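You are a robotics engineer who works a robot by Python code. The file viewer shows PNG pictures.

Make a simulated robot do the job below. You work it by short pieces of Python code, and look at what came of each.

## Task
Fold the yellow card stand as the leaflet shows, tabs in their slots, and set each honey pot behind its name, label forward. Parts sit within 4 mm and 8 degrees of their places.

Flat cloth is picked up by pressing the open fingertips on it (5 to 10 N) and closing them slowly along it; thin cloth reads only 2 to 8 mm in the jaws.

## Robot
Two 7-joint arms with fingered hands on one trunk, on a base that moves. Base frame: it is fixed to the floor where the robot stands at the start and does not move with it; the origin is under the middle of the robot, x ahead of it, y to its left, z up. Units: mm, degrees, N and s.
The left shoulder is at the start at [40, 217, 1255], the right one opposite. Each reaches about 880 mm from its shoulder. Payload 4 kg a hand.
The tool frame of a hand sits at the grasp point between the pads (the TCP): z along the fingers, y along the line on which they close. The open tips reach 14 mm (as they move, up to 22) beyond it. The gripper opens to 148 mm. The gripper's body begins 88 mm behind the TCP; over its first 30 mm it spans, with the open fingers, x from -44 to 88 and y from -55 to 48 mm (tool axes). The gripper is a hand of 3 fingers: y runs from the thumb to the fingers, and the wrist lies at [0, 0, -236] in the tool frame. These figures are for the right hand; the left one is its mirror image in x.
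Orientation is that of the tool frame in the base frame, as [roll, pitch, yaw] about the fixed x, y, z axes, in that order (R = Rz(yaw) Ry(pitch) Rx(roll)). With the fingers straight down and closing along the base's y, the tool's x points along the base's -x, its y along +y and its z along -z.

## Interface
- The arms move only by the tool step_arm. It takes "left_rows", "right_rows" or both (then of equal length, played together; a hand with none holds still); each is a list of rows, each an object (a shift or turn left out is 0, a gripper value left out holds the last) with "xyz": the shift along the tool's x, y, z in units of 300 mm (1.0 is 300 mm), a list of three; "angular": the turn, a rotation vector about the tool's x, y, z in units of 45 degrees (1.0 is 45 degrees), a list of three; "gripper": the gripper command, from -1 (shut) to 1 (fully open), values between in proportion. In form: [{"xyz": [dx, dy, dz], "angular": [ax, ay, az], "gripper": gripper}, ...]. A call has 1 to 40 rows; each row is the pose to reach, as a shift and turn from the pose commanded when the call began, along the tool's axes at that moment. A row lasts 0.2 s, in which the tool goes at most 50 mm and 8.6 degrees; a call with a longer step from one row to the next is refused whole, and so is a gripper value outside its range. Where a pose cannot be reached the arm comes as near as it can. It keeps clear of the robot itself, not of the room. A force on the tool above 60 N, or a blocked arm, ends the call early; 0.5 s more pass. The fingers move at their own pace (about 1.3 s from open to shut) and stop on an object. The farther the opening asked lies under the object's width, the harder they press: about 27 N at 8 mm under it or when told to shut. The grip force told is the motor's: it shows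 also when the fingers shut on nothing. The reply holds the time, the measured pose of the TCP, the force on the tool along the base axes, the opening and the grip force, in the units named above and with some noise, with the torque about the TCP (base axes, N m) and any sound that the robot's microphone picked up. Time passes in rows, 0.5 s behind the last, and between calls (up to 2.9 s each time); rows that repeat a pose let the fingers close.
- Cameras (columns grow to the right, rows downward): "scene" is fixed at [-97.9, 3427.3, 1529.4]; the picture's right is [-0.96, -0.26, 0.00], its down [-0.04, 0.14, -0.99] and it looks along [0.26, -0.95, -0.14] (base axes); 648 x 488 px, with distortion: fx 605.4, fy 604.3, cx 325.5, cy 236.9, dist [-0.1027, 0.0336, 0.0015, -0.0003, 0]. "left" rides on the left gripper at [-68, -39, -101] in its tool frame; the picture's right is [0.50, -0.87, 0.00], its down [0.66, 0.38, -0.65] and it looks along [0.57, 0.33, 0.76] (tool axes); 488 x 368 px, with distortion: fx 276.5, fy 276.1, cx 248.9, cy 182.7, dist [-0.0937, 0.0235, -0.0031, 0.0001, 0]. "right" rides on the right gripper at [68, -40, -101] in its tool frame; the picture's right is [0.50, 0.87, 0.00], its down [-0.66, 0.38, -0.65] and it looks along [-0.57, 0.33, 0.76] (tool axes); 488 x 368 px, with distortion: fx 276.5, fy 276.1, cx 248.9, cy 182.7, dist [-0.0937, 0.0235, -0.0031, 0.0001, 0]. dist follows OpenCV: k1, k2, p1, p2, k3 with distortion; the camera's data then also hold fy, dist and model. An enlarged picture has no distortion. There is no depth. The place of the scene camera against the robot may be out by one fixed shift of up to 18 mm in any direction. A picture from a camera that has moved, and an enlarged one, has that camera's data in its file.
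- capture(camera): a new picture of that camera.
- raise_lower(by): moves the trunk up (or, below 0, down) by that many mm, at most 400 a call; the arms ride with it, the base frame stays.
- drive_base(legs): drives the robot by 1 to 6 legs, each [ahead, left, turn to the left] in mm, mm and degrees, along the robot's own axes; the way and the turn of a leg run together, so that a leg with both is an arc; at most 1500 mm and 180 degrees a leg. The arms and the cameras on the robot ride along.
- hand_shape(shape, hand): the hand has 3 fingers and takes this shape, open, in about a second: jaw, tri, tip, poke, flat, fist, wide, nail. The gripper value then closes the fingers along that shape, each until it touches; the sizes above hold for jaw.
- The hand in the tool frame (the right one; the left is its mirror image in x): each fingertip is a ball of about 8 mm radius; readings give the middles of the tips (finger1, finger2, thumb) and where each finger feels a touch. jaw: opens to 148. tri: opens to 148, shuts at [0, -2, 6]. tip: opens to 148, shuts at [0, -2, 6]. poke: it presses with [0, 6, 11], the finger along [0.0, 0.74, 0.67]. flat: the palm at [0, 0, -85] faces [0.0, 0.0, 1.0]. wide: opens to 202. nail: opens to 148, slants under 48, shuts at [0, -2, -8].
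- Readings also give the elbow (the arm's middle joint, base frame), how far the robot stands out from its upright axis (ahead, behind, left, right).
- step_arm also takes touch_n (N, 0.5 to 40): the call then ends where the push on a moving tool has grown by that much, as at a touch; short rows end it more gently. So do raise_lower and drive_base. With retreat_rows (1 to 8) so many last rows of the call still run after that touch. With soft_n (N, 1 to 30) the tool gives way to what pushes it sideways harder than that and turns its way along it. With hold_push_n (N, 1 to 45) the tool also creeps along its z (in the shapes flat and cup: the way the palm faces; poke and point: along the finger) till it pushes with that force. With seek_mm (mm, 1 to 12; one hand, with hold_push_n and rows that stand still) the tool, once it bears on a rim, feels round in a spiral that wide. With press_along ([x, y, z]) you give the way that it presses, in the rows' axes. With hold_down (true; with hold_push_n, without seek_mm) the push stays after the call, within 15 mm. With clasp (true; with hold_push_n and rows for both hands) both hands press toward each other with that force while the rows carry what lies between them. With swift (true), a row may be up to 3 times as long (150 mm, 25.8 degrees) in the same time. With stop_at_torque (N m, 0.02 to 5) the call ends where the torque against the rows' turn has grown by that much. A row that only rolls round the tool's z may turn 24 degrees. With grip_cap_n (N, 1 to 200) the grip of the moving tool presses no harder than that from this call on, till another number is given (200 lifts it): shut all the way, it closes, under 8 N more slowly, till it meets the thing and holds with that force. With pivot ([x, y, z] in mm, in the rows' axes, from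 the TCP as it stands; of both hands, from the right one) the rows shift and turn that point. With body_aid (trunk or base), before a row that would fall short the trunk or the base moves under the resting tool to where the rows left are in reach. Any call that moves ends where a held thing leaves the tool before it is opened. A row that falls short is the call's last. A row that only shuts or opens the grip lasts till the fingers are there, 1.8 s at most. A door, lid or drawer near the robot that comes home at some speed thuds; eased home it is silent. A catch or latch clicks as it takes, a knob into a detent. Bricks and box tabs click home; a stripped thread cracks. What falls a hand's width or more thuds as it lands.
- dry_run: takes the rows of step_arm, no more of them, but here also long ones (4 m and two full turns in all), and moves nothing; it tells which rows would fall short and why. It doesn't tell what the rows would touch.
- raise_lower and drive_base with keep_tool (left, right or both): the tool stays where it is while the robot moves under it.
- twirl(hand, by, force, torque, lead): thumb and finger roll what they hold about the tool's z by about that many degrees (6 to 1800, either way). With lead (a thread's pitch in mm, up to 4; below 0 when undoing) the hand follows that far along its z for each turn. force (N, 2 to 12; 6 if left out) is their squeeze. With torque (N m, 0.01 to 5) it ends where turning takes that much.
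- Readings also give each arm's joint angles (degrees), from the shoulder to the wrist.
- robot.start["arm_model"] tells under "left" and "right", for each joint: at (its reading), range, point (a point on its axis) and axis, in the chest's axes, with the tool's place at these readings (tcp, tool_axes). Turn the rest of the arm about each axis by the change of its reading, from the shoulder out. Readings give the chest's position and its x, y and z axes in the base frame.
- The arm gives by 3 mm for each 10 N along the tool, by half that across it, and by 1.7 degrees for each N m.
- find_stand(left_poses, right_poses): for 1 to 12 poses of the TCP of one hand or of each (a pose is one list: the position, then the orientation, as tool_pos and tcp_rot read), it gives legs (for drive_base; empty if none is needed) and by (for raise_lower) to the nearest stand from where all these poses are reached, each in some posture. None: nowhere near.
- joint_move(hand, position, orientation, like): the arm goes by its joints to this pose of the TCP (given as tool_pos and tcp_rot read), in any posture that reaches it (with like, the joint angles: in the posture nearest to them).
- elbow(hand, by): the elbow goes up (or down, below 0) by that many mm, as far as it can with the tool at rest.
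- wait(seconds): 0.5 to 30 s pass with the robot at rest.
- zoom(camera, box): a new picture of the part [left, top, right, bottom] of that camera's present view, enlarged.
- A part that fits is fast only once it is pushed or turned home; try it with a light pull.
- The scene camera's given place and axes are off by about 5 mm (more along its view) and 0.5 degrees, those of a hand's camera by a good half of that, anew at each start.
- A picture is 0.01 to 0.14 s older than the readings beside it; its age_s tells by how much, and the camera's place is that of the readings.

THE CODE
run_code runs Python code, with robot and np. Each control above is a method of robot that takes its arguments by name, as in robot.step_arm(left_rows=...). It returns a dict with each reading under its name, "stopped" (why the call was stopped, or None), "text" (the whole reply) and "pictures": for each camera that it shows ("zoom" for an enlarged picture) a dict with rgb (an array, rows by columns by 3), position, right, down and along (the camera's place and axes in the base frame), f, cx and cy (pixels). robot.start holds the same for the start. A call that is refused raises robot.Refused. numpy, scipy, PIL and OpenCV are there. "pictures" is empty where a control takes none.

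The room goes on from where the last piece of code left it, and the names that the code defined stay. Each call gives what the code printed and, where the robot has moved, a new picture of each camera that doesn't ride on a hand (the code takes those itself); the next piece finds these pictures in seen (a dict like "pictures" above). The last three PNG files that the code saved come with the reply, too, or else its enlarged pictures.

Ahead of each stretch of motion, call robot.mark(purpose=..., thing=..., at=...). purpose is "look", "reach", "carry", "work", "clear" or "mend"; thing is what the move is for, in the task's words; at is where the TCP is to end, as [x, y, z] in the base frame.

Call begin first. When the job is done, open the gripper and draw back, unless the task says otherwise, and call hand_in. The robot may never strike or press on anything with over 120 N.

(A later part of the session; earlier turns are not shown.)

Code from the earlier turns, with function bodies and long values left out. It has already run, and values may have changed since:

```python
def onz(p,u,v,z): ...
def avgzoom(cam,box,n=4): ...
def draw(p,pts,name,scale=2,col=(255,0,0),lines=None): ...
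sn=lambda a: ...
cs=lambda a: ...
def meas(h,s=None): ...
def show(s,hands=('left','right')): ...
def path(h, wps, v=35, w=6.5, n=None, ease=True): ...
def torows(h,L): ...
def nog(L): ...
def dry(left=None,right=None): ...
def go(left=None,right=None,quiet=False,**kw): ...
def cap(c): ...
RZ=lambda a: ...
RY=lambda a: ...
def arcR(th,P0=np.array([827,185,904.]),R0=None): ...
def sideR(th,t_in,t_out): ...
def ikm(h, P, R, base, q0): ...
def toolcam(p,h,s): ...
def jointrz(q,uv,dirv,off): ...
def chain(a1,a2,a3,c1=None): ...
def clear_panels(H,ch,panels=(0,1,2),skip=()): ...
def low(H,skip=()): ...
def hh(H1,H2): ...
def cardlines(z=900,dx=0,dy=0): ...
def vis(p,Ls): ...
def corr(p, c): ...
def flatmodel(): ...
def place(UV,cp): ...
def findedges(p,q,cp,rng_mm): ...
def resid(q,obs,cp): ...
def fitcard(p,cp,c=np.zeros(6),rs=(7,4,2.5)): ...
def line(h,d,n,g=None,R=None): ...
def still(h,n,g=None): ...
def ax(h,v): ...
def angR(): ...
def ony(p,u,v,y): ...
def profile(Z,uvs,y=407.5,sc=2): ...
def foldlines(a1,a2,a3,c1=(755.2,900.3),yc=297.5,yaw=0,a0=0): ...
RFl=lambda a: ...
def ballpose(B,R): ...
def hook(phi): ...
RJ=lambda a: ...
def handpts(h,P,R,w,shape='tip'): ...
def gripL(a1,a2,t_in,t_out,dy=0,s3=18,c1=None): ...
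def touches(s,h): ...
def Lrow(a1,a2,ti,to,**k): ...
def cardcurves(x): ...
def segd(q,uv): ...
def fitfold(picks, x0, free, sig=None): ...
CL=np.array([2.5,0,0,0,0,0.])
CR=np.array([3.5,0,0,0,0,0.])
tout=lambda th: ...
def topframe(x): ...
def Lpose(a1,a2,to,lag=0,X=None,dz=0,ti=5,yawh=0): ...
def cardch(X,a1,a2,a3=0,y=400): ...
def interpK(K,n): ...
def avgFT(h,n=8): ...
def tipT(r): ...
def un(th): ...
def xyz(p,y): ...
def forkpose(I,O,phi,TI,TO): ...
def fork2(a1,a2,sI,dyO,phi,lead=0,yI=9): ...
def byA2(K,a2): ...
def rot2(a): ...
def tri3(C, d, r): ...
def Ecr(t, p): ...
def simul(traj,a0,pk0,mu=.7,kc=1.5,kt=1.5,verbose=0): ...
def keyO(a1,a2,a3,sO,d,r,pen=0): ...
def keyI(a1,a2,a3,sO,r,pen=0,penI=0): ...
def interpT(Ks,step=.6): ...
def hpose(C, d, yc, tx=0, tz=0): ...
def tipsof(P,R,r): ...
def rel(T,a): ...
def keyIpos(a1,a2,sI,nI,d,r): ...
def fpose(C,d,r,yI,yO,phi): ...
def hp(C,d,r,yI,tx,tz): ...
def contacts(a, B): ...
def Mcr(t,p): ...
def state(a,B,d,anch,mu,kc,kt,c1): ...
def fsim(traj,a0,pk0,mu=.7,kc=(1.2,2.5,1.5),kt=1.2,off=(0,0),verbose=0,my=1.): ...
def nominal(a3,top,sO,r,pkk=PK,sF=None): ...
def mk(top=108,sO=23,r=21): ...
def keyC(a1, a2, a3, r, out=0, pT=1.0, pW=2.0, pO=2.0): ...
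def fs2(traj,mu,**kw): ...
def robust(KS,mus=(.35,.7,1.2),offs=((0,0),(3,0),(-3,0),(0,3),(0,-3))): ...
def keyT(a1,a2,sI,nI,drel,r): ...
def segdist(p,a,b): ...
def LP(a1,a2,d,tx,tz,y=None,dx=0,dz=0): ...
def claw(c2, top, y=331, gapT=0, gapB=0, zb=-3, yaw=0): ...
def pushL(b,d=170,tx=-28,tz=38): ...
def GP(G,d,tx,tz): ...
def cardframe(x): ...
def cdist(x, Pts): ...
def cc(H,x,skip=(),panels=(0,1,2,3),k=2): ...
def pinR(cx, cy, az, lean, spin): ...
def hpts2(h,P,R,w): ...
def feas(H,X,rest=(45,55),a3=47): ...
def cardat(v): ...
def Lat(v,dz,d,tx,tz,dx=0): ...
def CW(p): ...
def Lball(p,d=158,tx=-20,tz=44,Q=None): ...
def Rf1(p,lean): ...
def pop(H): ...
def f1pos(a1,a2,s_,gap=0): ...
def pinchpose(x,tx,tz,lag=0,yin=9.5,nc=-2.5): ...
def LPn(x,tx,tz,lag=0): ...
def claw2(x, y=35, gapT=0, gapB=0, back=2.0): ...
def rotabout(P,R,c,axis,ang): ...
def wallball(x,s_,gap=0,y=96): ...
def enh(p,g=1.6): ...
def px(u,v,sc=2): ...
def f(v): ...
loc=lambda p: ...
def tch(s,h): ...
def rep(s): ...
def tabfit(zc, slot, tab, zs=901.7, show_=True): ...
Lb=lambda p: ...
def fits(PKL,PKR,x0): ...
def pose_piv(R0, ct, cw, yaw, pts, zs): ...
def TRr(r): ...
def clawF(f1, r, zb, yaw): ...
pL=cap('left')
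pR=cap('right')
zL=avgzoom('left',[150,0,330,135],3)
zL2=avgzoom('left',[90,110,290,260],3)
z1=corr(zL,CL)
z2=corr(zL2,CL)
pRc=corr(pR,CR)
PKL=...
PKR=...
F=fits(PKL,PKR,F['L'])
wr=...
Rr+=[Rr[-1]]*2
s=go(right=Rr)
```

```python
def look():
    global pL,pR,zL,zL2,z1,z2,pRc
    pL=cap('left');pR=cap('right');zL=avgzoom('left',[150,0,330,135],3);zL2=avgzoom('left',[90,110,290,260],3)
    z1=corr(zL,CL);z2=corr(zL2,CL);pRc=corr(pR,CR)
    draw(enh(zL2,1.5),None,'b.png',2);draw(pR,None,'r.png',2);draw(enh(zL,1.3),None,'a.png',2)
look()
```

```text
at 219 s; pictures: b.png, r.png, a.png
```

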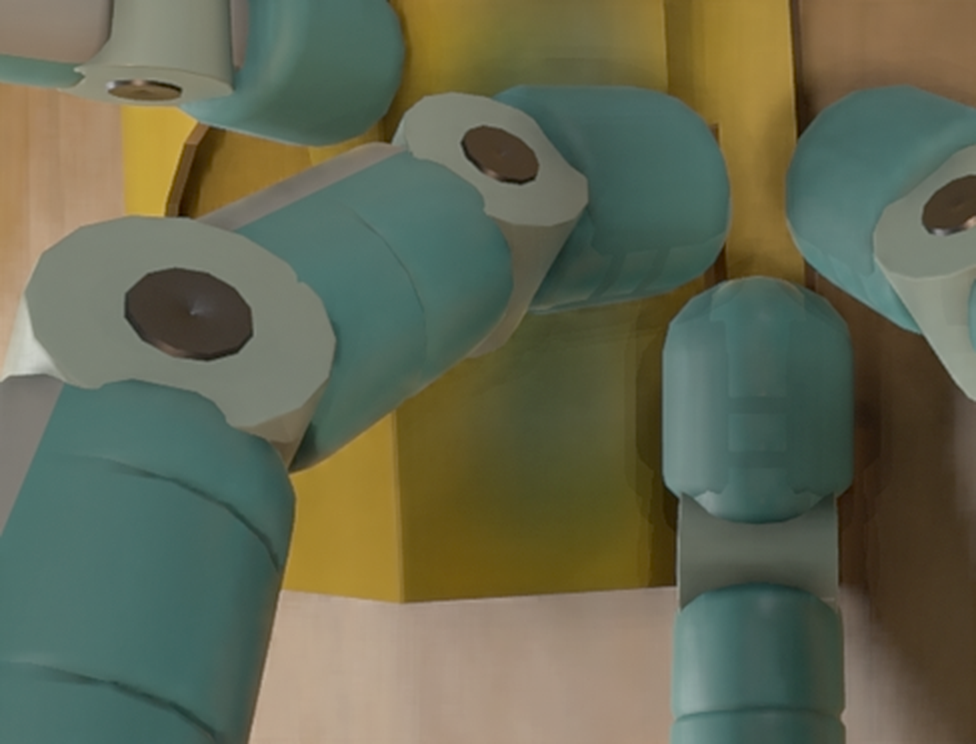

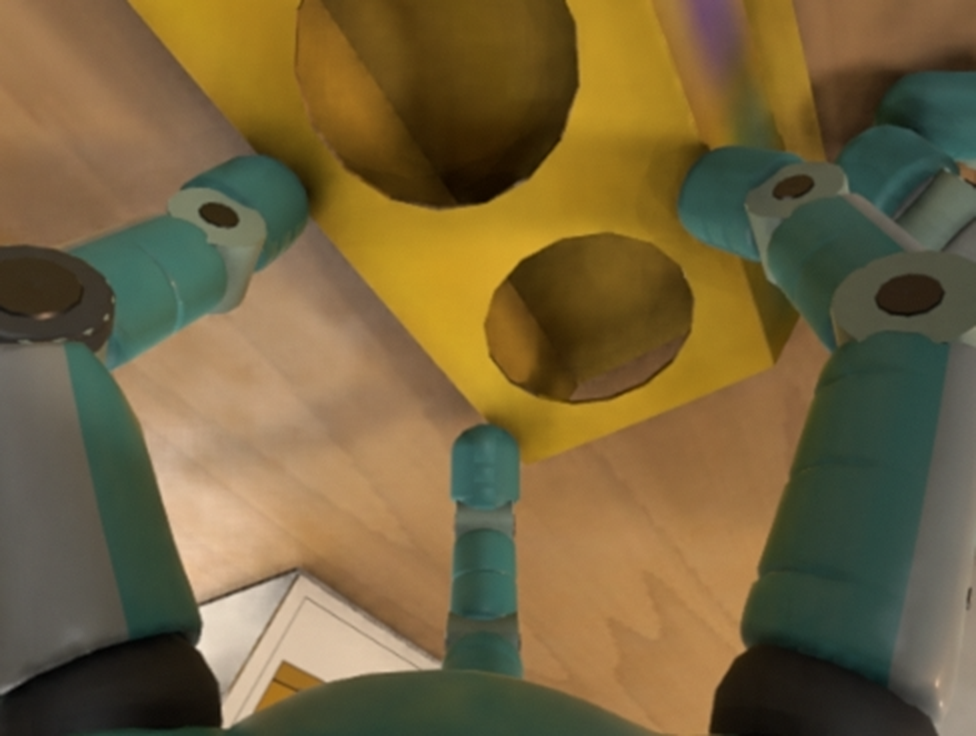

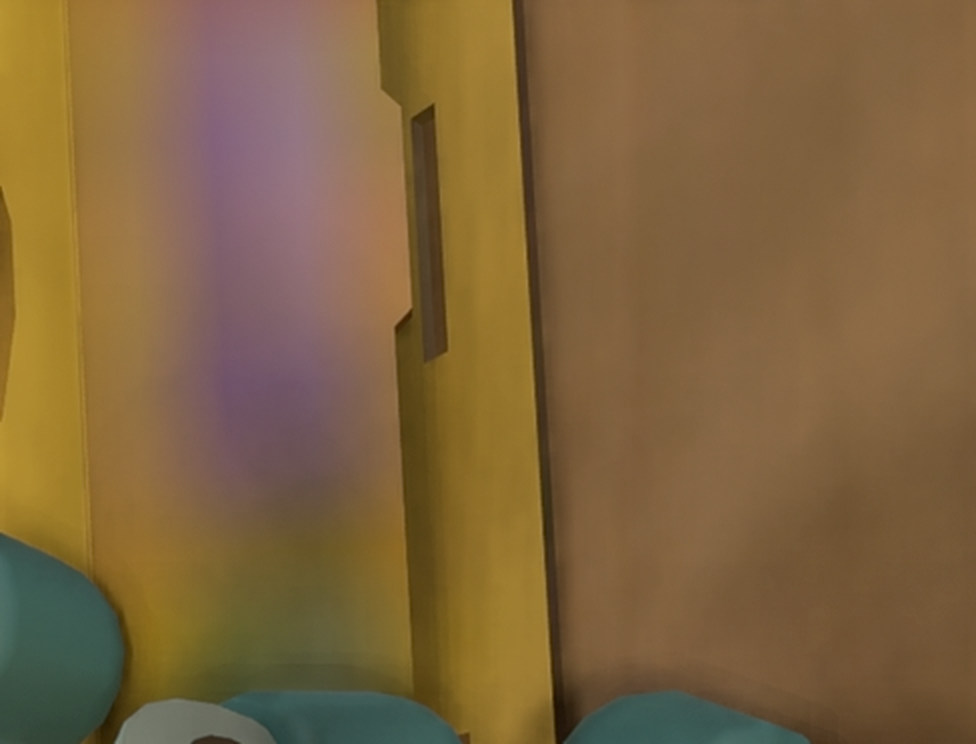

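```python
PKL=[(z1,2,[('c0',513,0),('c0',555,744),('c3',67,0),('c3',92,575),('c4',377,0),('c4',395,330),('c4',413,690),('sM',411,119),('sM',435,103),('sM',448,351),('sM',425,362),('sL',469,733)]),
 (z2,2,[('c0',790,0),('c0',804,275),('c3',394,415),('c3+tL',402,602),('tL',284,591),('fL',676,586),('c4',665,0),('c2',121,90),('c2',127,218),('hL',197,123),('hL',166,212),('sL',718,124),('sL',725,277)])]
PKR=[(pRc,2,[('hM',580,80),('hM',445,209),('hM',295,70),('hM',355,178),('hM',532,178),('hL',602,233),('hL',694,305),('hL',580,402),('hL',485,318),('c2',127,0),('c2',250,152),('c2',312,218),('c2',488,422),('tL',525,463),('tL+c3',773,366),('c3',652,0),('c3',702,148),('c1',325,10),('c1',452,198),('c1+bL',577,386),('bL',672,341),('c0',792,0),('c0',823,160),('fL',800,320)])]
F=fits(PKL,PKR,F['L']+np.array([0,0,0,0,0,0,-10,14,0]))
tabfit(z1,[(411,119),(435,103),(448,351),(425,362)],[(401,105),(412,309),(381,87),(395,327)])
for k in 'LR':
    C=cardcurves(F[k]);print(k,[(n,loc(C[n][12]),loc(C[n][22])) for n in('c1','c2','c3','c4')])
```

```text
L [757.1 296.8 904.8  -7.7  -0.1   0.9  45.4 130.1  48.5] 0.23 top 175.5 c4 [-81.4   6.9]
L [757.2 296.8 904.4  -7.6  -0.    0.7  46.4 129.2  48.4] 0.19 top 175.6 c4 [-81.9   7.3]
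R [754.8 293.3 904.8  -8.2  -0.1   0.9  39.8 135.5  44.2] 1.3 top 175.4 c4 [-81.    6.7]
R [755.  293.3 904.2  -8.2  -0.7   1.6  39.4 134.3  44.3] 0.56 top 173.8 c4 [-81.1   9.5]
LR [755.6 293.3 904.8  -8.6  -0.1   0.9  41.9 133.4  45.5] 2.11 top 175.3 c4 [-81.2   7.2]
LR [755.9 293.3 903.6  -8.5  -0.7  -0.1  43.7 131.6  45.8] 1.84 top 175.3 c4 [-81.8   7.7]
slot [array([-76.2, -14.6,   0.7]), array([-80.1, -14.5,   0.7]), array([-79.6,  13.9,   0.7]), array([-76. ,  13.8,   0.7])] tab tip x,z,hw / root [-1.8  5.3 11.5 -0.5  6.8 13.5] [-0.5  0.   0.5 -0.  -0.3  0.   0.3 -0. ]
L [('c1', array([ 1.3, -0.1,  3.4]), array([ 2.5, 91.6,  3.4])), ('c2', array([23.4, -0.4, 27.3]), array([24.7, 91.3, 27.3])), ('c3', array([-57.6,   0.8,  32.6]), array([-56.3,  92.4,  32.5])), ('c4', array([-80.7,   1.1,   9.8]), array([-79.4,  92.7,   9.7]))]
R [('c1', array([-0.6, -3.7,  3.2]), array([ 1.7, 87.9,  2.1])), ('c2', array([24. , -4.1, 24.6]), array([26.3, 87.6, 23.5])), ('c3', array([-56.9,  -2. ,  31.1]), array([-54.7,  89.6,  30. ])), ('c4', array([-81.9,  -1.7,  10.4]), array([-79.7,  90. ,   9.3]))]
at 219 s; pictures: none, as the robot has not moved
```

```python
Rr=[clawF(CW([-47.5+.1*k,48.3,38-k]),53,30.5,-1.3)+(None,) for k in(.7,1.7,2.7,3.7,4.7,5.7,6.5,6.5,6.5)]
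robot.mark(purpose='work',thing='tabs of the card stand',at=[float(a) for a in Rr[-1][0]])
s=go(right=Rr);show(s,['left']);rep(s)
```

```text
t 221.0 stopped: None
  right pos [766.8, 341.6, 938.0] rot [179.2, -1.1, -158.3] F [0.0, 0.9, 2.5] M [0.02, 0.07, 0.02] w 90.0 gf 0.8
    tips [[48.0, 28.0, 6.6], [-45.5, 25.0, 5.7], [-0.1, -53.1, 5.5]] q [97.4, 11.0, -99.8, 83.3, -110.9, 99.3, 109.3]
  > left_mean force: [-0.75, -0.07, 8.73]
  > left_touch: [-, [18.9, 4.8, 11.0], -]
  > right_mean force: [-0.2, 0.7, 2.85]
  > right_touch: [[48.8, 30.0, 14.9], -, [2.6, -50.5, 11.3]]
  > right joints allow a turn about the tool's z of: [90.0, -280.0]
t 221.0 stopped: None
  left pos [666.2, 388.2, 919.6] rot [150.8, 48.9, 78.9] F [-0.6, -1.1, 8.1] M [0.03, -0.08, 0.0] w 8.0 gf 0.0
    tips [[-10.2, 5.7, 6.4], [9.6, 6.5, 6.7], [0.4, -13.1, 6.1]] q [41.5, 46.6, -53.5, 134.9, -140.8, 64.4, -120.8]
  > left_mean force: [-0.75, -0.07, 8.73]
  > left_touch: [-, [18.9, 4.8, 11.0], -]
  > right_mean force: [-0.2, 0.7, 2.85]
  > right_touch: [[48.8, 30.0, 14.9], -, [2.6, -50.5, 11.3]]
  > right joints allow a turn about the tool's z of: [90.0, -280.0]
left [array([-92.6,  70.5,  24.4]), array([-90.7,  83.5,   9.6]), array([-109. ,   72. ,   10.6])] touch [None, array([-89.9,  86.2,  -0.4]), None]
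  cmd-meas [ 1.5 -0.6 -3.7] [ 0.4  0.3 -0.4]
right [array([-50.2,  47.3,  31.7]), array([33.4, 89.3, 30.8]), array([30.7, -1. , 30.8])] touch [array([-52.1,  48.7,  23.5]), None, array([27., -0., 25.])]
  cmd-meas [ 0.9  1.4 -0.2] [ 0.4 -0.5 -0.2]
at 221 s; pictures: scene
```

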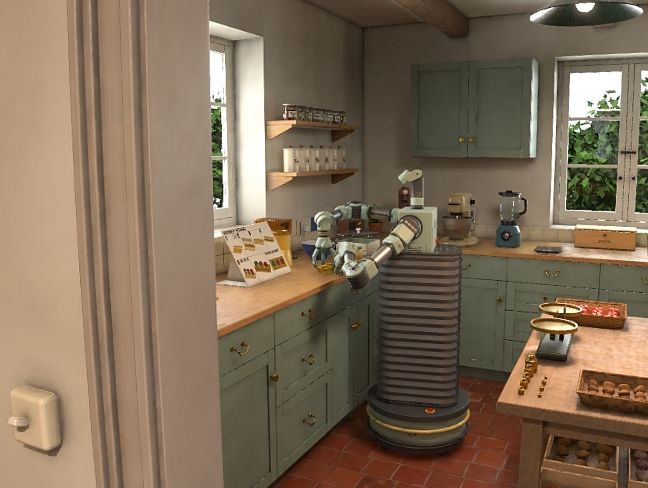

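```python
look()
```

```text
at 221 s; pictures: b.png, r.png, a.png
```

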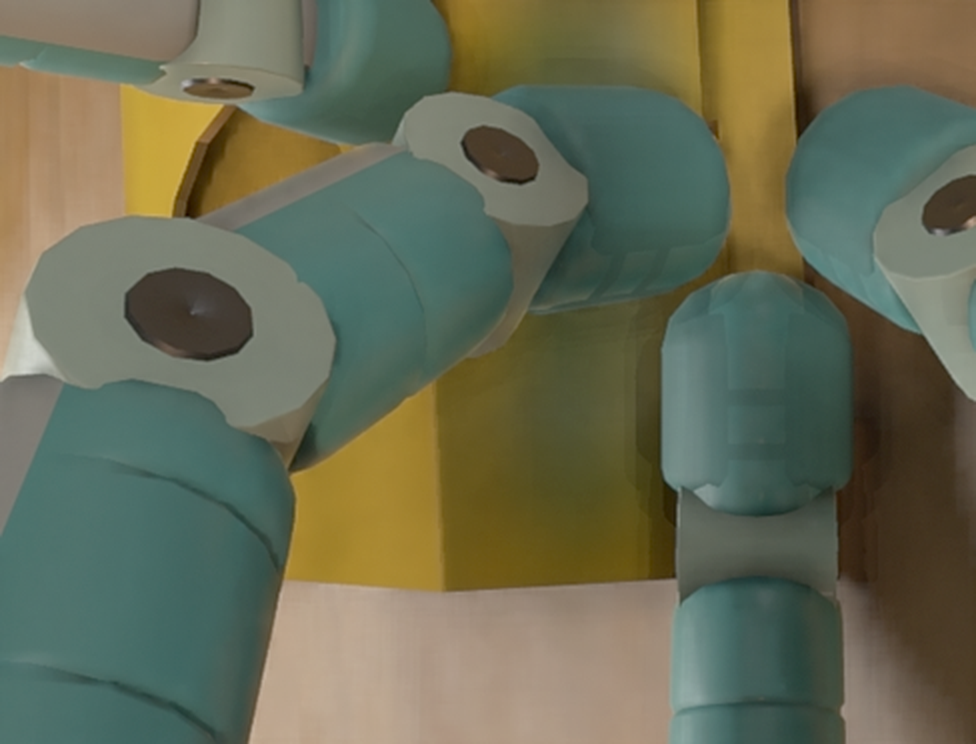

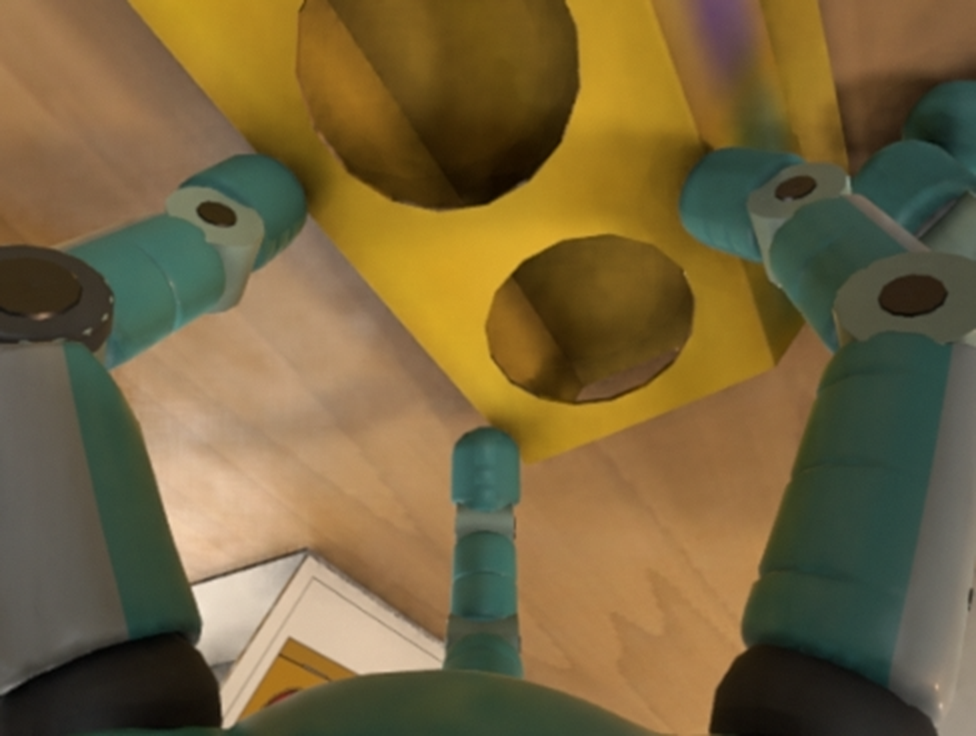

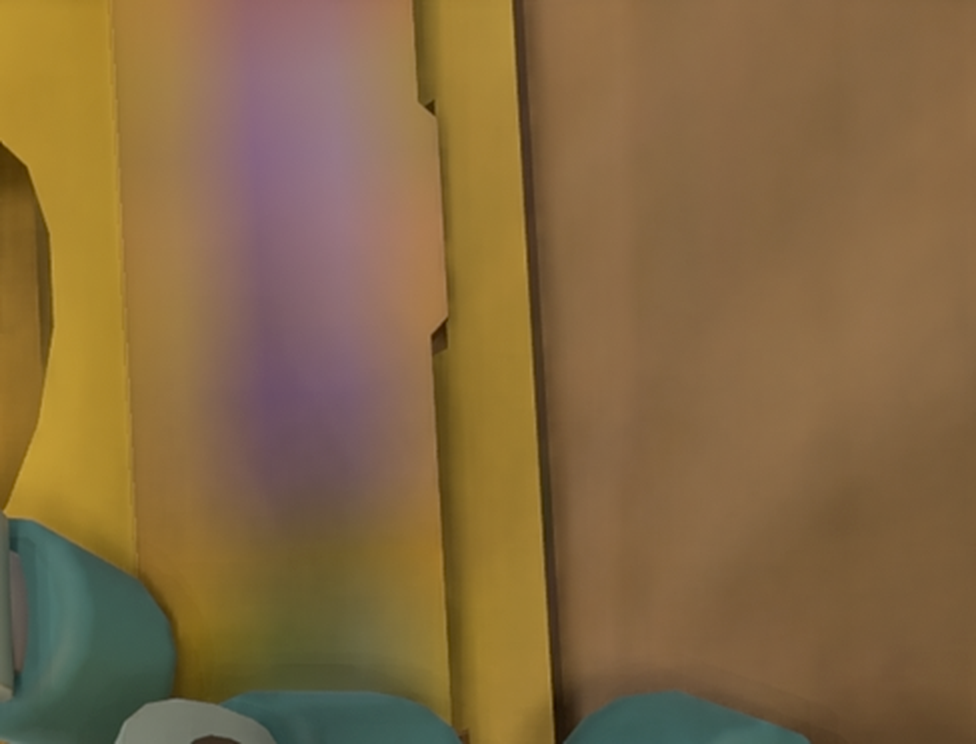

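```python
L=[Lb(p) for p in([-90,84,7.5],[-90,83.5,10.5],[-88,82,11.3],[-85.8,80.5,11],[-85.8,80,9.5],[-85.8,80,7.3],[-85.8,80,5.5])]
L+=[L[-1]]*8
f1c=np.array([-46.85,48.3,31.5])
Rr=still('right',7)
Rr+=[clawF(CW(f1c+[0.3,0,.8]),56,31.3,-1.3)+(96.,)]
Rr+=[clawF(CW(f1c+[0.5,0,1.2]),56,z,-1.3)+(None,) for z in(31.3,30,28.3,26.8,26,26,26)]
print(len(L),len(Rr),[loc(Rr[-1][0]+Rr[-1][1]@t) for t in TRr(56)],hh(handpts('left',*L[-1][:2],8),handpts('right',*Rr[-1][:2],96)))
t=dry(left=L,right=Rr)
if 'every row' in t:
    robot.mark(purpose='work',thing='base lip and back wall of the card stand',at=[float(a) for a in L[-1][0]])
    s=go(left=L,right=Rr);rep(s);rR=56.;TR=TRr(rR)
```

```text
15 15 [array([-46.3,  48.3,  32.7]), array([38.5, 94.9, 26. ]), array([36.3, -2.1, 26. ])] (26.1, 'fB2', 'fA2')
every row is in reach
left fingertips at the last pose, as now bent (base frame): [[677.0, 374.0, 922.0], [680.0, 387.0, 907.0], [662.0, 377.0, 909.0]]
right fingertips at the last pose, as now bent (base frame): [[715.0, 350.0, 933.0], [802.0, 381.0, 926.0], [789.0, 292.0, 926.0]]
t 224.6 stopped: None
  left pos [670.8, 384.0, 918.8] rot [150.7, 48.9, 78.9] F [0.6, 0.3, 7.9] M [0.09, -0.11, 0.06] w 9.0 gf 0.0
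    tips [[-10.2, 5.7, 6.4], [9.4, 6.8, 5.9], [0.4, -13.1, 6.1]] q [42.1, 45.6, -54.0, 134.0, -141.4, 64.7, -120.8]
  right pos [769.9, 342.7, 934.8] rot [177.9, -4.1, -158.1] F [-1.3, 0.3, 1.0] M [0.0, 0.07, 0.05] w 96.8 gf 0.0
    tips [[49.2, 29.3, 5.8], [-49.0, 28.1, 6.1], [1.1, -56.4, 6.2]] q [96.8, 9.8, -100.2, 78.3, -108.3, 100.9, 104.2]
  > left_mean force: [0.48, 0.13, 7.24]
  > left_touch: [-, [17.6, 6.2, 11.0], -]
  > right_mean force: [-1.27, 0.22, 1.36]
  > right_touch: [[48.6, 32.6, 14.5], -, [4.9, -53.3, 10.1]]
  > left joints allow a turn about the tool's z of: [110.0, -340.0]
  > right joints allow a turn about the tool's z of: [70.0, -270.0]
left [array([-87.5,  66.9,  23.7]), array([-85.7,  80.4,   9.5]), array([-104. ,   68.4,    9.8])] touch [None, array([-83.6,  82.1,   0.2]), None]
  cmd-meas [ 0.6 -0.9 -2.9] [ 0.5  0.3 -0.4]
right [array([-49.1,  49.2,  32.6]), array([37.4, 95.1, 25.2]), array([33.9, -3. , 25.6])] touch [array([-50.9,  52.3,  24. ]), None, array([28.8, -2.1, 22.1])]
  cmd-meas [ 1.5 -0.2  0.4] [-0.2 -0.1 -0.1]
at 225 s; pictures: scene
```

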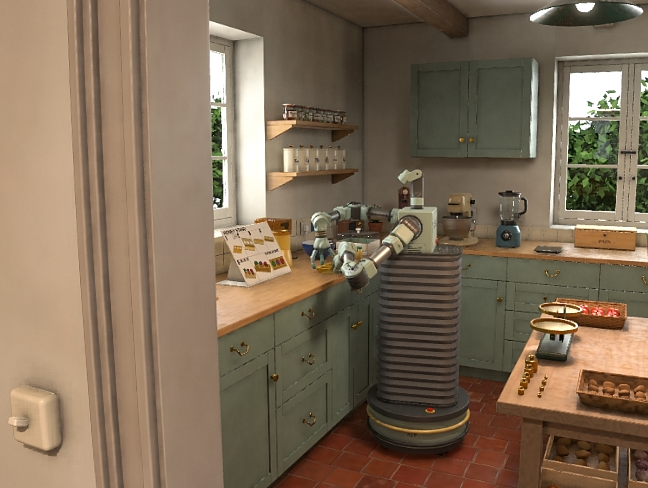

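```python
look()
```

```text
at 225 s; pictures: b.png, r.png, a.png
```

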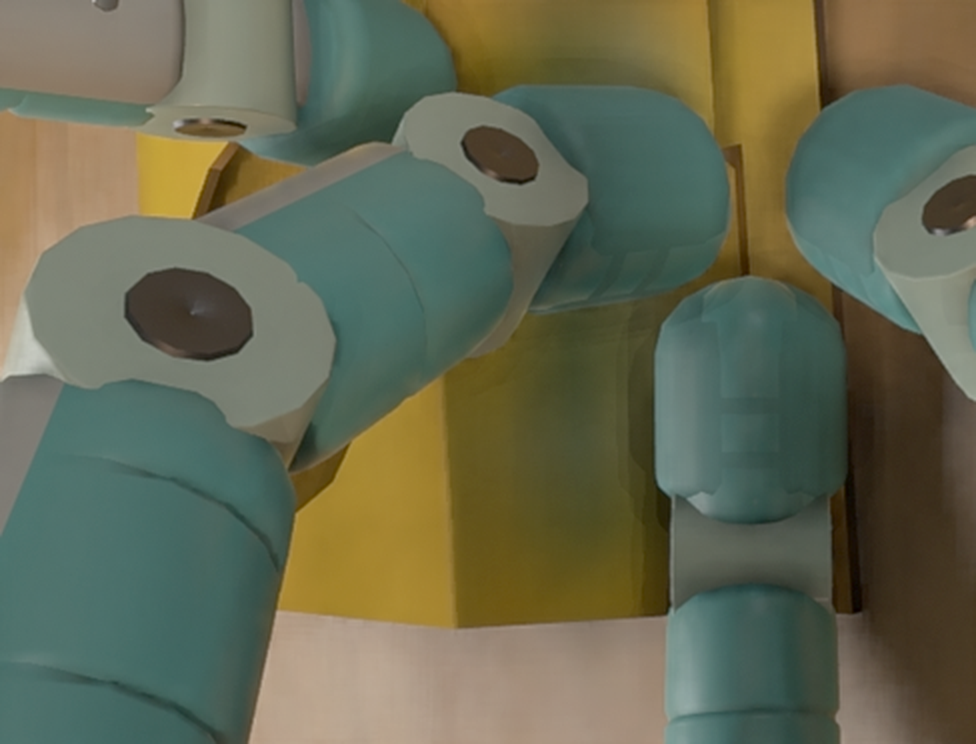

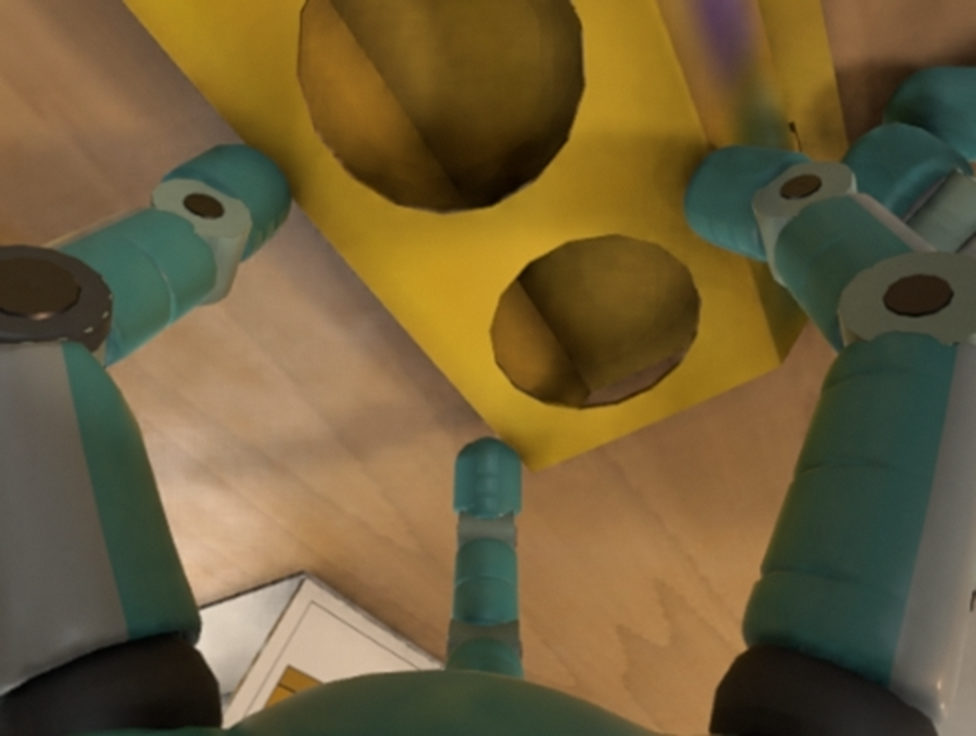

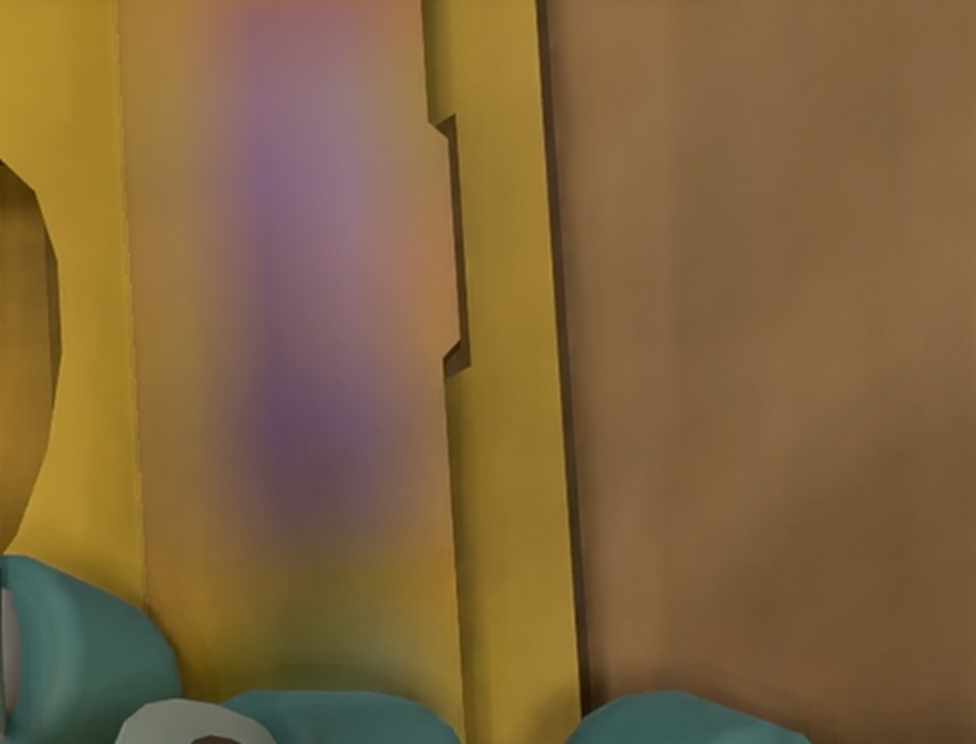

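```python
A0=39.5;f10=np.array([-46.35,48.3,32.7]);zb0=26.
def sq(a,pre,dz1=0,yaw=.3,dx=0):
    d=np.array([32.6*(cs(a)-cs(A0))-pre*cs(a)+dx,0,32.6*(sn(a)-sn(A0))-pre*sn(a)*.6])
    return clawF(CW(f10+d+[-1.1,0,dz1]),56,zb0+d[2],yaw)+(None,)
Rr=[sq(A0,0.5,0,-.4),sq(A0+1,1.8,.6)]+[sq(a,2.2,.6) for a in(43,47,51,55,59,63,66,68)];Rr+=[Rr[-1]]*2
for r_ in(Rr[1],Rr[-1]): print([loc(r_[0]+r_[1]@t) for t in TR],hh(handpts('left',*meas('left'),8),handpts('right',*r_[:2],96)))
r_=sq(90,1);print([loc(r_[0]+r_[1]@t) for t in TR],hh(handpts('left',*meas('left'),8),handpts('right',*r_[:2],96)))
t=dry(right=Rr)
if 'every row' in t:
    robot.mark(purpose='work',thing='walls of the card stand',at=[float(a) for a in Rr[-1][0]])
    s=go(right=Rr);show(s,['left']);rep(s)
```

```text
[array([-49.2,  48.3,  33. ]), array([34.2, 97.2, 25.7]), array([34.7,  0.2, 25.7])] (24.1, 'fB2', 'fA2')
[array([-61.2,  48.3,  41.6]), array([22.2, 97.2, 34.3]), array([22.7,  0.2, 34.3])] (16.7, 'fB2', 'fA2')
[array([-72.6,  48.3,  44. ]), array([10.9, 97.2, 37.3]), array([11.4,  0.2, 37.3])] (10.2, 'fB2', 'fA2')
every row is in reach
right fingertips at the last pose, as now bent (base frame): [[699.0, 352.0, 942.0], [789.0, 390.0, 934.0], [777.0, 293.0, 934.0]]
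t 227.7 stopped: None
  right pos [755.6, 345.6, 942.2] rot [177.3, -4.5, -156.7] F [1.8, -0.1, 1.3] M [-0.02, -0.04, -0.05] w 95.1 gf 0.0
    tips [[48.5, 27.7, 5.4], [-47.5, 28.2, 5.0], [-0.2, -55.5, 5.6]] q [97.6, 10.5, -99.5, 81.6, -107.8, 101.4, 105.3]
  > left_mean force: [0.84, 1.04, 8.66]
  > left_touch: [-, [17.4, 4.2, 10.9], -]
  > right_mean force: [2.25, -1.31, 2.24]
  > right_touch: [[50.4, 27.0, 15.3], [-43.7, 31.0, 8.8], [4.8, -52.9, 9.6]]
  > right joints allow a turn about the tool's z of: [70.0, -270.0]
t 227.7 stopped: None
  left pos [671.1, 384.3, 919.2] rot [150.6, 48.9, 78.9] F [1.3, 1.3, 8.9] M [0.06, -0.13, 0.05] w 8.2 gf 0.1
    tips [[-10.2, 5.7, 6.4], [10.5, 5.7, 6.5], [0.4, -13.1, 6.1]] q [42.1, 45.6, -53.9, 134.1, -141.5, 64.7, -120.7]
  > left_mean force: [0.84, 1.04, 8.66]
  > left_touch: [-, [17.4, 4.2, 10.9], -]
  > right_mean force: [2.25, -1.31, 2.24]
  > right_touch: [[50.4, 27.0, 15.3], [-43.7, 31.0, 8.8], [4.8, -52.9, 9.6]]
  > right joints allow a turn about the tool's z of: [70.0, -270.0]
left [array([-87.2,  67.3,  24.1]), array([-86.1,  80.8,   8.4]), array([-103.7,   68.7,   10.2])] touch [None, array([-85.2,  81.8,   0.2]), None]
  cmd-meas [ 0.3 -1.2 -3.3] [ 0.6  0.3 -0.4]
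right [array([-62.3,  48. ,  40.9]), array([20.3, 96.4, 33.8]), array([21.1,  0.3, 33. ])] touch [array([-64.4,  46.4,  31.2]), array([15.3, 96.9, 30.5]), array([15.2,  0. , 29.5])]
  cmd-meas [1.3 0.2 1.5] [ 0.2 -0.2 -0.3]
at 228 s; pictures: scene
```

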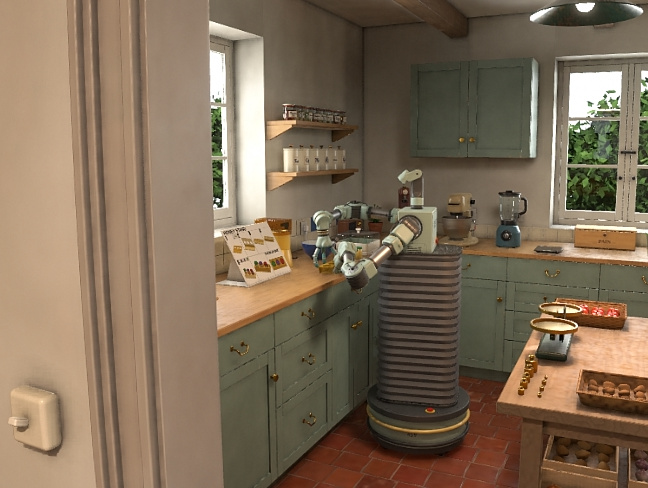

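```python
look()
```

```text
at 228 s; pictures: b.png, r.png, a.png
```

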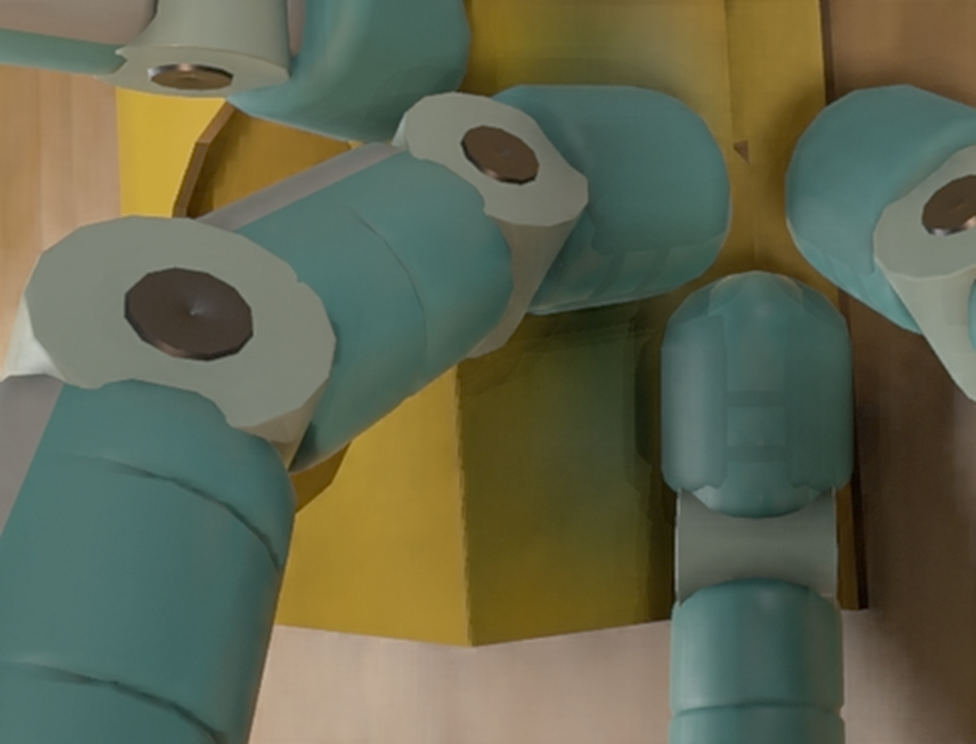

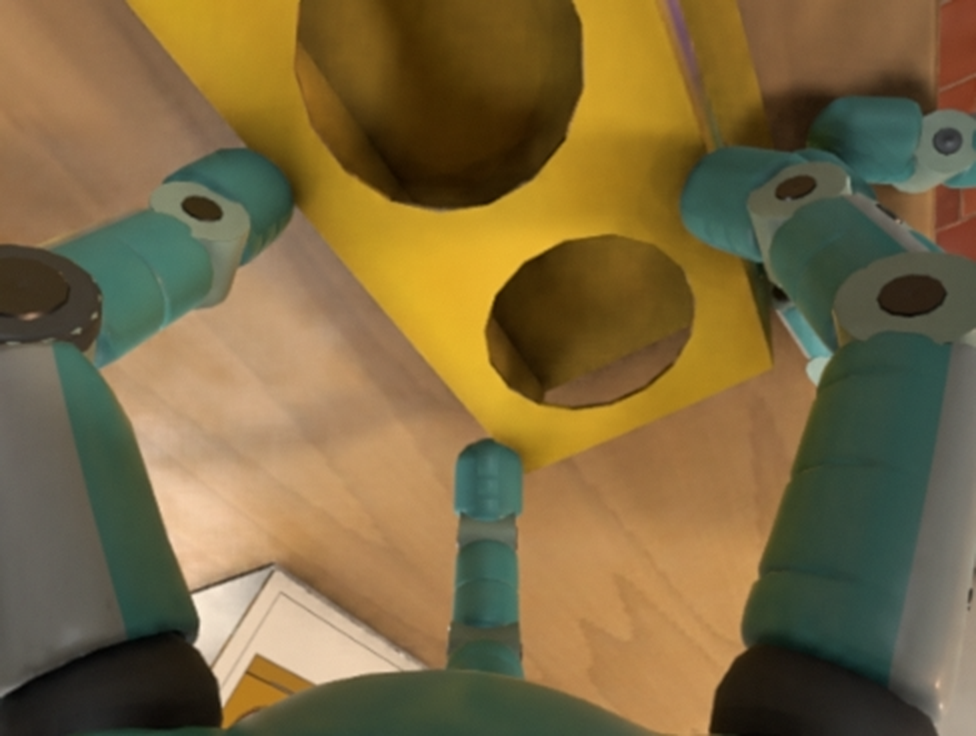

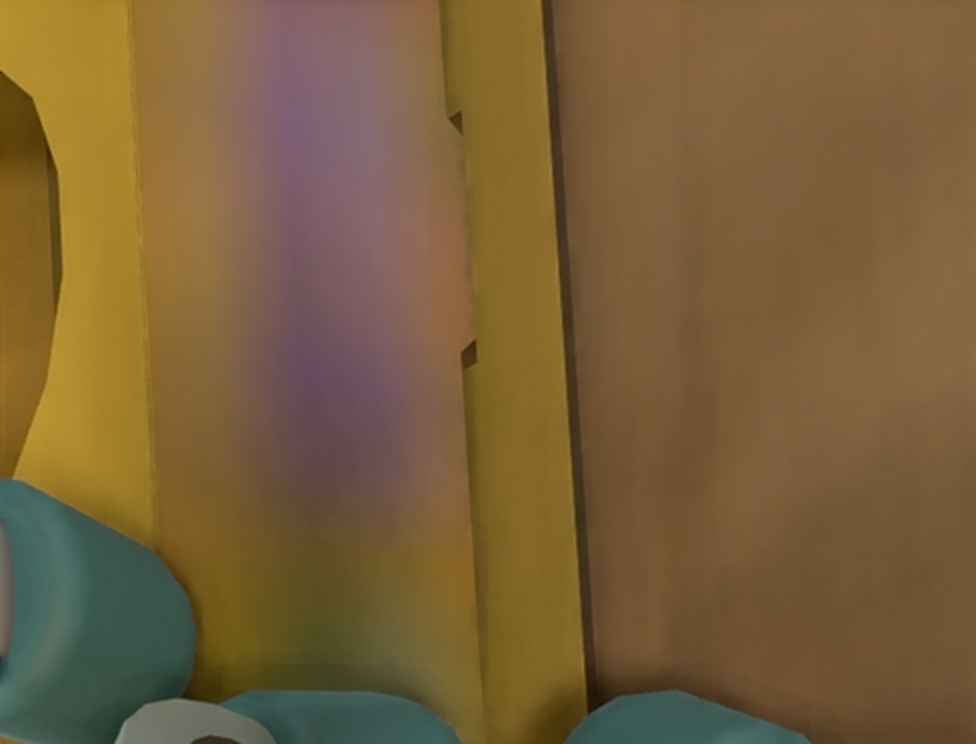

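```python
Rr=[sq(a,1.8,dz) for a,dz in((70,.5),(73.5,.4),(77,.3),(80.5,.2),(84,.1),(87,0),(90,-.3),(91.5,-1),(92,-2),(92,-3))];Rr+=[Rr[-1]]*2
t=dry(right=Rr)
if 'every row' in t:
    robot.mark(purpose='work',thing='walls and tabs of the card stand',at=[float(a) for a in Rr[-1][0]])
    s=go(right=Rr);show(s,['left']);rep(s)
```

```text
every row is in reach
right fingertips at the last pose, as now bent (base frame): [[687.0, 353.0, 941.0], [776.0, 391.0, 938.0], [765.0, 295.0, 937.0]]
t 230.7 stopped: None
  right pos [745.9, 345.4, 947.8] rot [178.4, -2.6, -156.8] F [7.0, -2.7, 8.9] M [-0.04, 0.39, -0.18] w 95.7 gf 0.0
    tips [[46.7, 26.9, 5.9], [-49.0, 27.7, 6.0], [0.3, -54.9, 5.9]] q [98.2, 11.5, -98.9, 86.7, -109.6, 100.4, 110.1]
  > left_mean force: [-0.9, 1.14, 9.58]
  > left_touch: [-, [17.1, 4.0, 10.6], -]
  > right_mean force: [5.92, -1.94, 8.35]
  > right_touch: [[47.5, 30.3, 14.9], [-46.6, 31.7, 13.4], [4.2, -52.7, 10.6]]
  > right joints allow a turn about the tool's z of: [90.0, -280.0]
  > heard: click, click, click
t 230.7 stopped: None
  left pos [669.8, 384.1, 919.5] rot [150.7, 48.9, 79.0] F [-1.3, 2.9, 8.7] M [0.09, -0.11, 0.09] w 8.2 gf 0.1
    tips [[-10.2, 5.7, 6.4], [9.4, 4.7, 5.3], [0.4, -13.1, 6.1]] q [42.0, 45.7, -53.9, 134.3, -141.5, 64.9, -120.5]
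  > left_mean force: [-0.9, 1.14, 9.58]
  > left_touch: [-, [17.1, 4.0, 10.6], -]
  > right_mean force: [5.92, -1.94, 8.35]
  > right_touch: [[47.5, 30.3, 14.9], [-46.6, 31.7, 13.4], [4.2, -52.7, 10.6]]
  > right joints allow a turn about the tool's z of: [90.0, -280.0]
  > heard: click, click, click
left [array([-88.5,  66.9,  24.4]), array([-88.9,  80.2,   9.9]), array([-105. ,   68.3,   10.5])] touch [None, array([-86.8,  81.4,   0.8]), None]
  cmd-meas [ 1.6 -1.  -3.6] [ 0.5  0.3 -0.4]
right [array([-69.9,  46.9,  43.8]), array([12.5, 95.3, 39.4]), array([11. , -0.8, 39.4])] touch [array([-72.8,  49.4,  34.9]), array([ 8. , 97.6, 32.2]), array([ 6.3, -0.9, 34.9])]
  cmd-meas [-1.5  1.9 -2.8] [ 0.4 -0.4 -0.3]
at 231 s; pictures: scene
```

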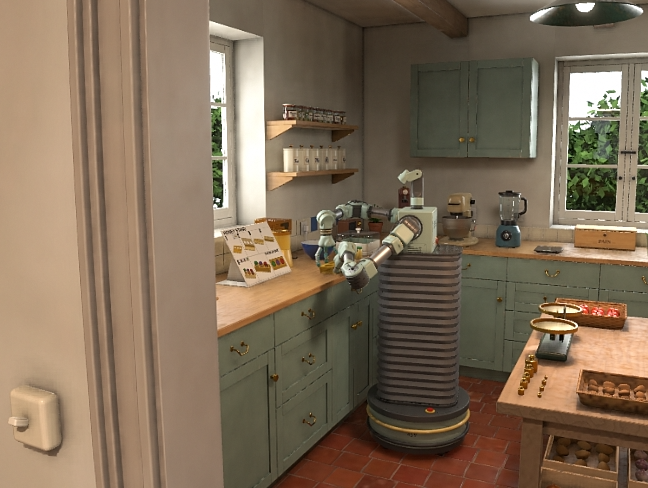

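```python
look()
```

```text
at 231 s; pictures: b.png, r.png, a.png
```

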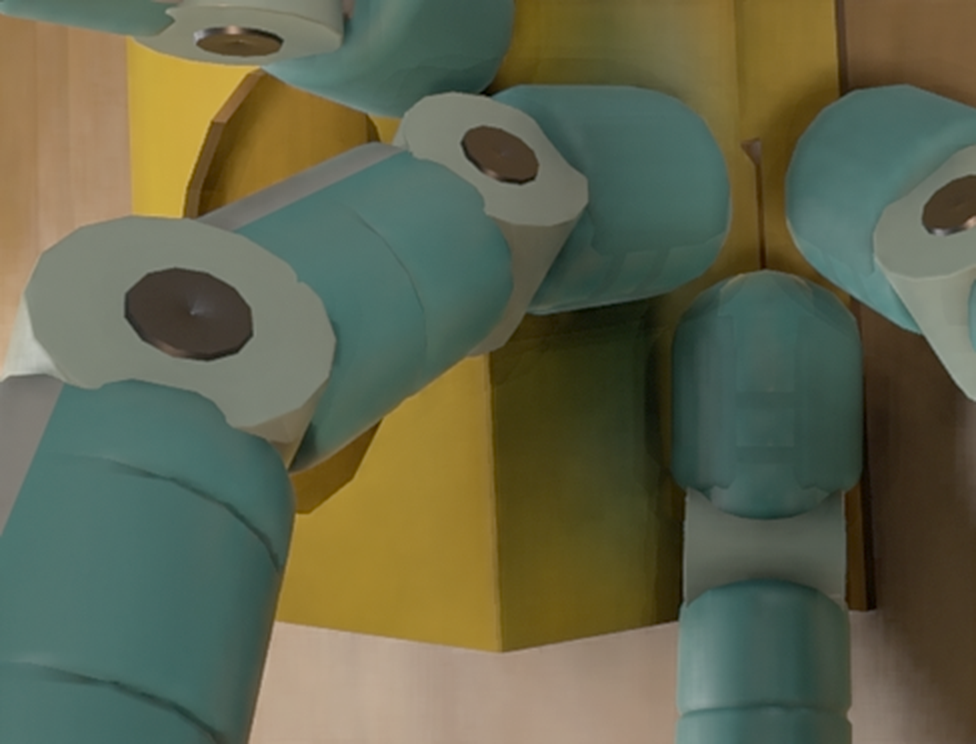

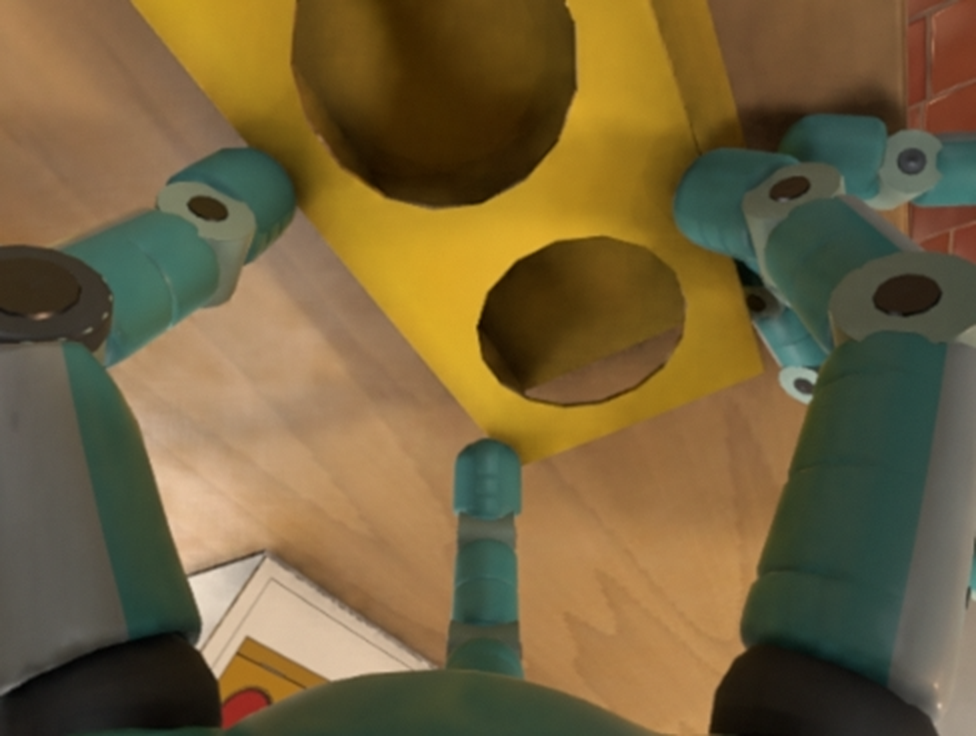

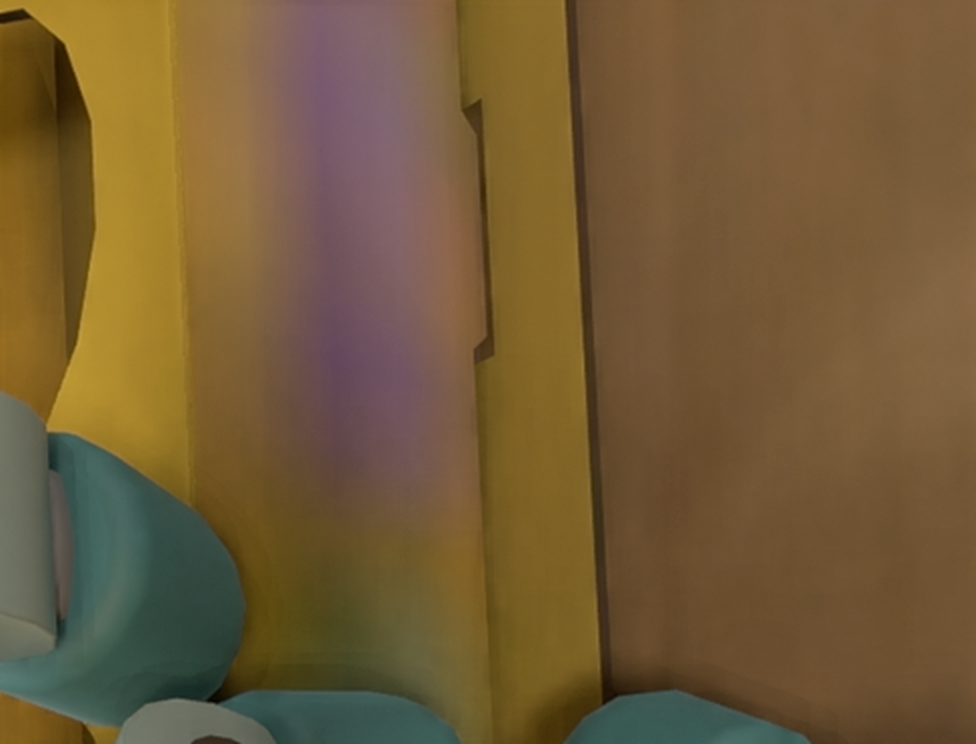

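```python
PKL=[(z1,2,[('c0',566,0),('c0',603,700),('c3',172,0),('c3',192,495),('c4',457,0),('c4',475,350),('c4',490,690),('sM',481,99),('sM',494,355),('sM',475,362),('hM',22,10),('hM',66,50),('hM',92,125),('hM',95,230),('hM',80,335)]),
 (z2,2,[('c0',834,0),('c0+bL',864,607),('c3',489,355),('c3+tL',500,652),('tL',280,623),('fL',678,621),('c4',735,0),('c2',127,45),('c2',135,218),('hL',258,69),('hL',214,122),('hL',183,215),('hL',378,128),('hL',357,477),('hL',306,514),('sL',761,139),('sL',766,268)])]
PKR=[(pRc,2,[('hM',577,80),('hM',437,208),('hM',290,70),('hM',347,178),('hM',528,178),('hL',598,237),('hL',686,305),('hL',570,406),('hL',477,325),('c2',131,0),('c2',248,146),('c2',300,210),('c2',490,436),('tL',522,465),('tL+c3',763,372),('c3',650,0),('c3',697,150),('c1+bL',524,392),('bL',680,326),('c0',708,0),('c0',744,145)])]
F=fits(PKL,PKR,np.array([756,296.8,903,-7.6,0,0.5,84,96,84]))
for k in 'LR':
    C=cardcurves(F[k]);print(k,[(n,loc(C[n][12]),loc(C[n][22])) for n in('c0','c1','c2','c3','c4')])
```

```text
L [754.  295.2 903.   -7.8   0.    0.5  78.8 100.   79.1] 0.42 top 178.8 c4 [-81.6   1.9]
L [754.3 294.7 903.2  -8.1  -0.3   1.   78.9  99.6  78.7] 0.3 top 178.5 c4 [-82.1   2.4]
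R [752.7 293.4 903.   -8.4   0.    0.5  78.2 100.6  84. ] 0.94 top 178.9 c4 [-78.6   1.3]
R [752.8 293.8 902.3  -8.3  -0.3   0.2  78.2 100.2  84. ] 0.65 top 178.4 c4 [-78.8   1.9]
LR [753.3 294.4 903.   -8.2   0.    0.5  78.6 100.2  79.6] 1.06 top 178.8 c4 [-81.2   1.8]
LR [753.2 294.1 902.7  -8.4  -0.5   0.1  79.1  99.7  79.8] 0.85 top 178.7 c4 [-81.5   1.9]
L [('c0', array([-95.9,  -0.4,   0.6]), array([-93.8,  91.2,   0. ])), ('c1', array([-1.4, -2.5,  2.2]), array([ 0.6, 89.2,  1.7])), ('c2', array([ 4.3, -2.4, 34.3]), array([ 6.4, 89.2, 33.8])), ('c3', array([-76.8,  -0.6,  35. ]), array([-74.8,  91. ,  34.5])), ('c4', array([-83.5,  -0.7,   3.2]), array([-81.4,  91. ,   2.7]))]
R [('c0', array([-97.3,  -1.2,   0.9]), array([-94.9,  90.5,   0.5])), ('c1', array([-2.8, -3.6,  1.3]), array([-0.5, 88.1,  0.9])), ('c2', array([ 3.7, -3.6, 33.2]), array([ 6.1, 88. , 32.8])), ('c3', array([-77.4,  -1.5,  35.1]), array([-75.1,  90.1,  34.7])), ('c4', array([-81.6,  -1.5,   2.9]), array([-79.2,  90.1,   2.5]))]
at 231 s; pictures: none, as the robot has not moved
```

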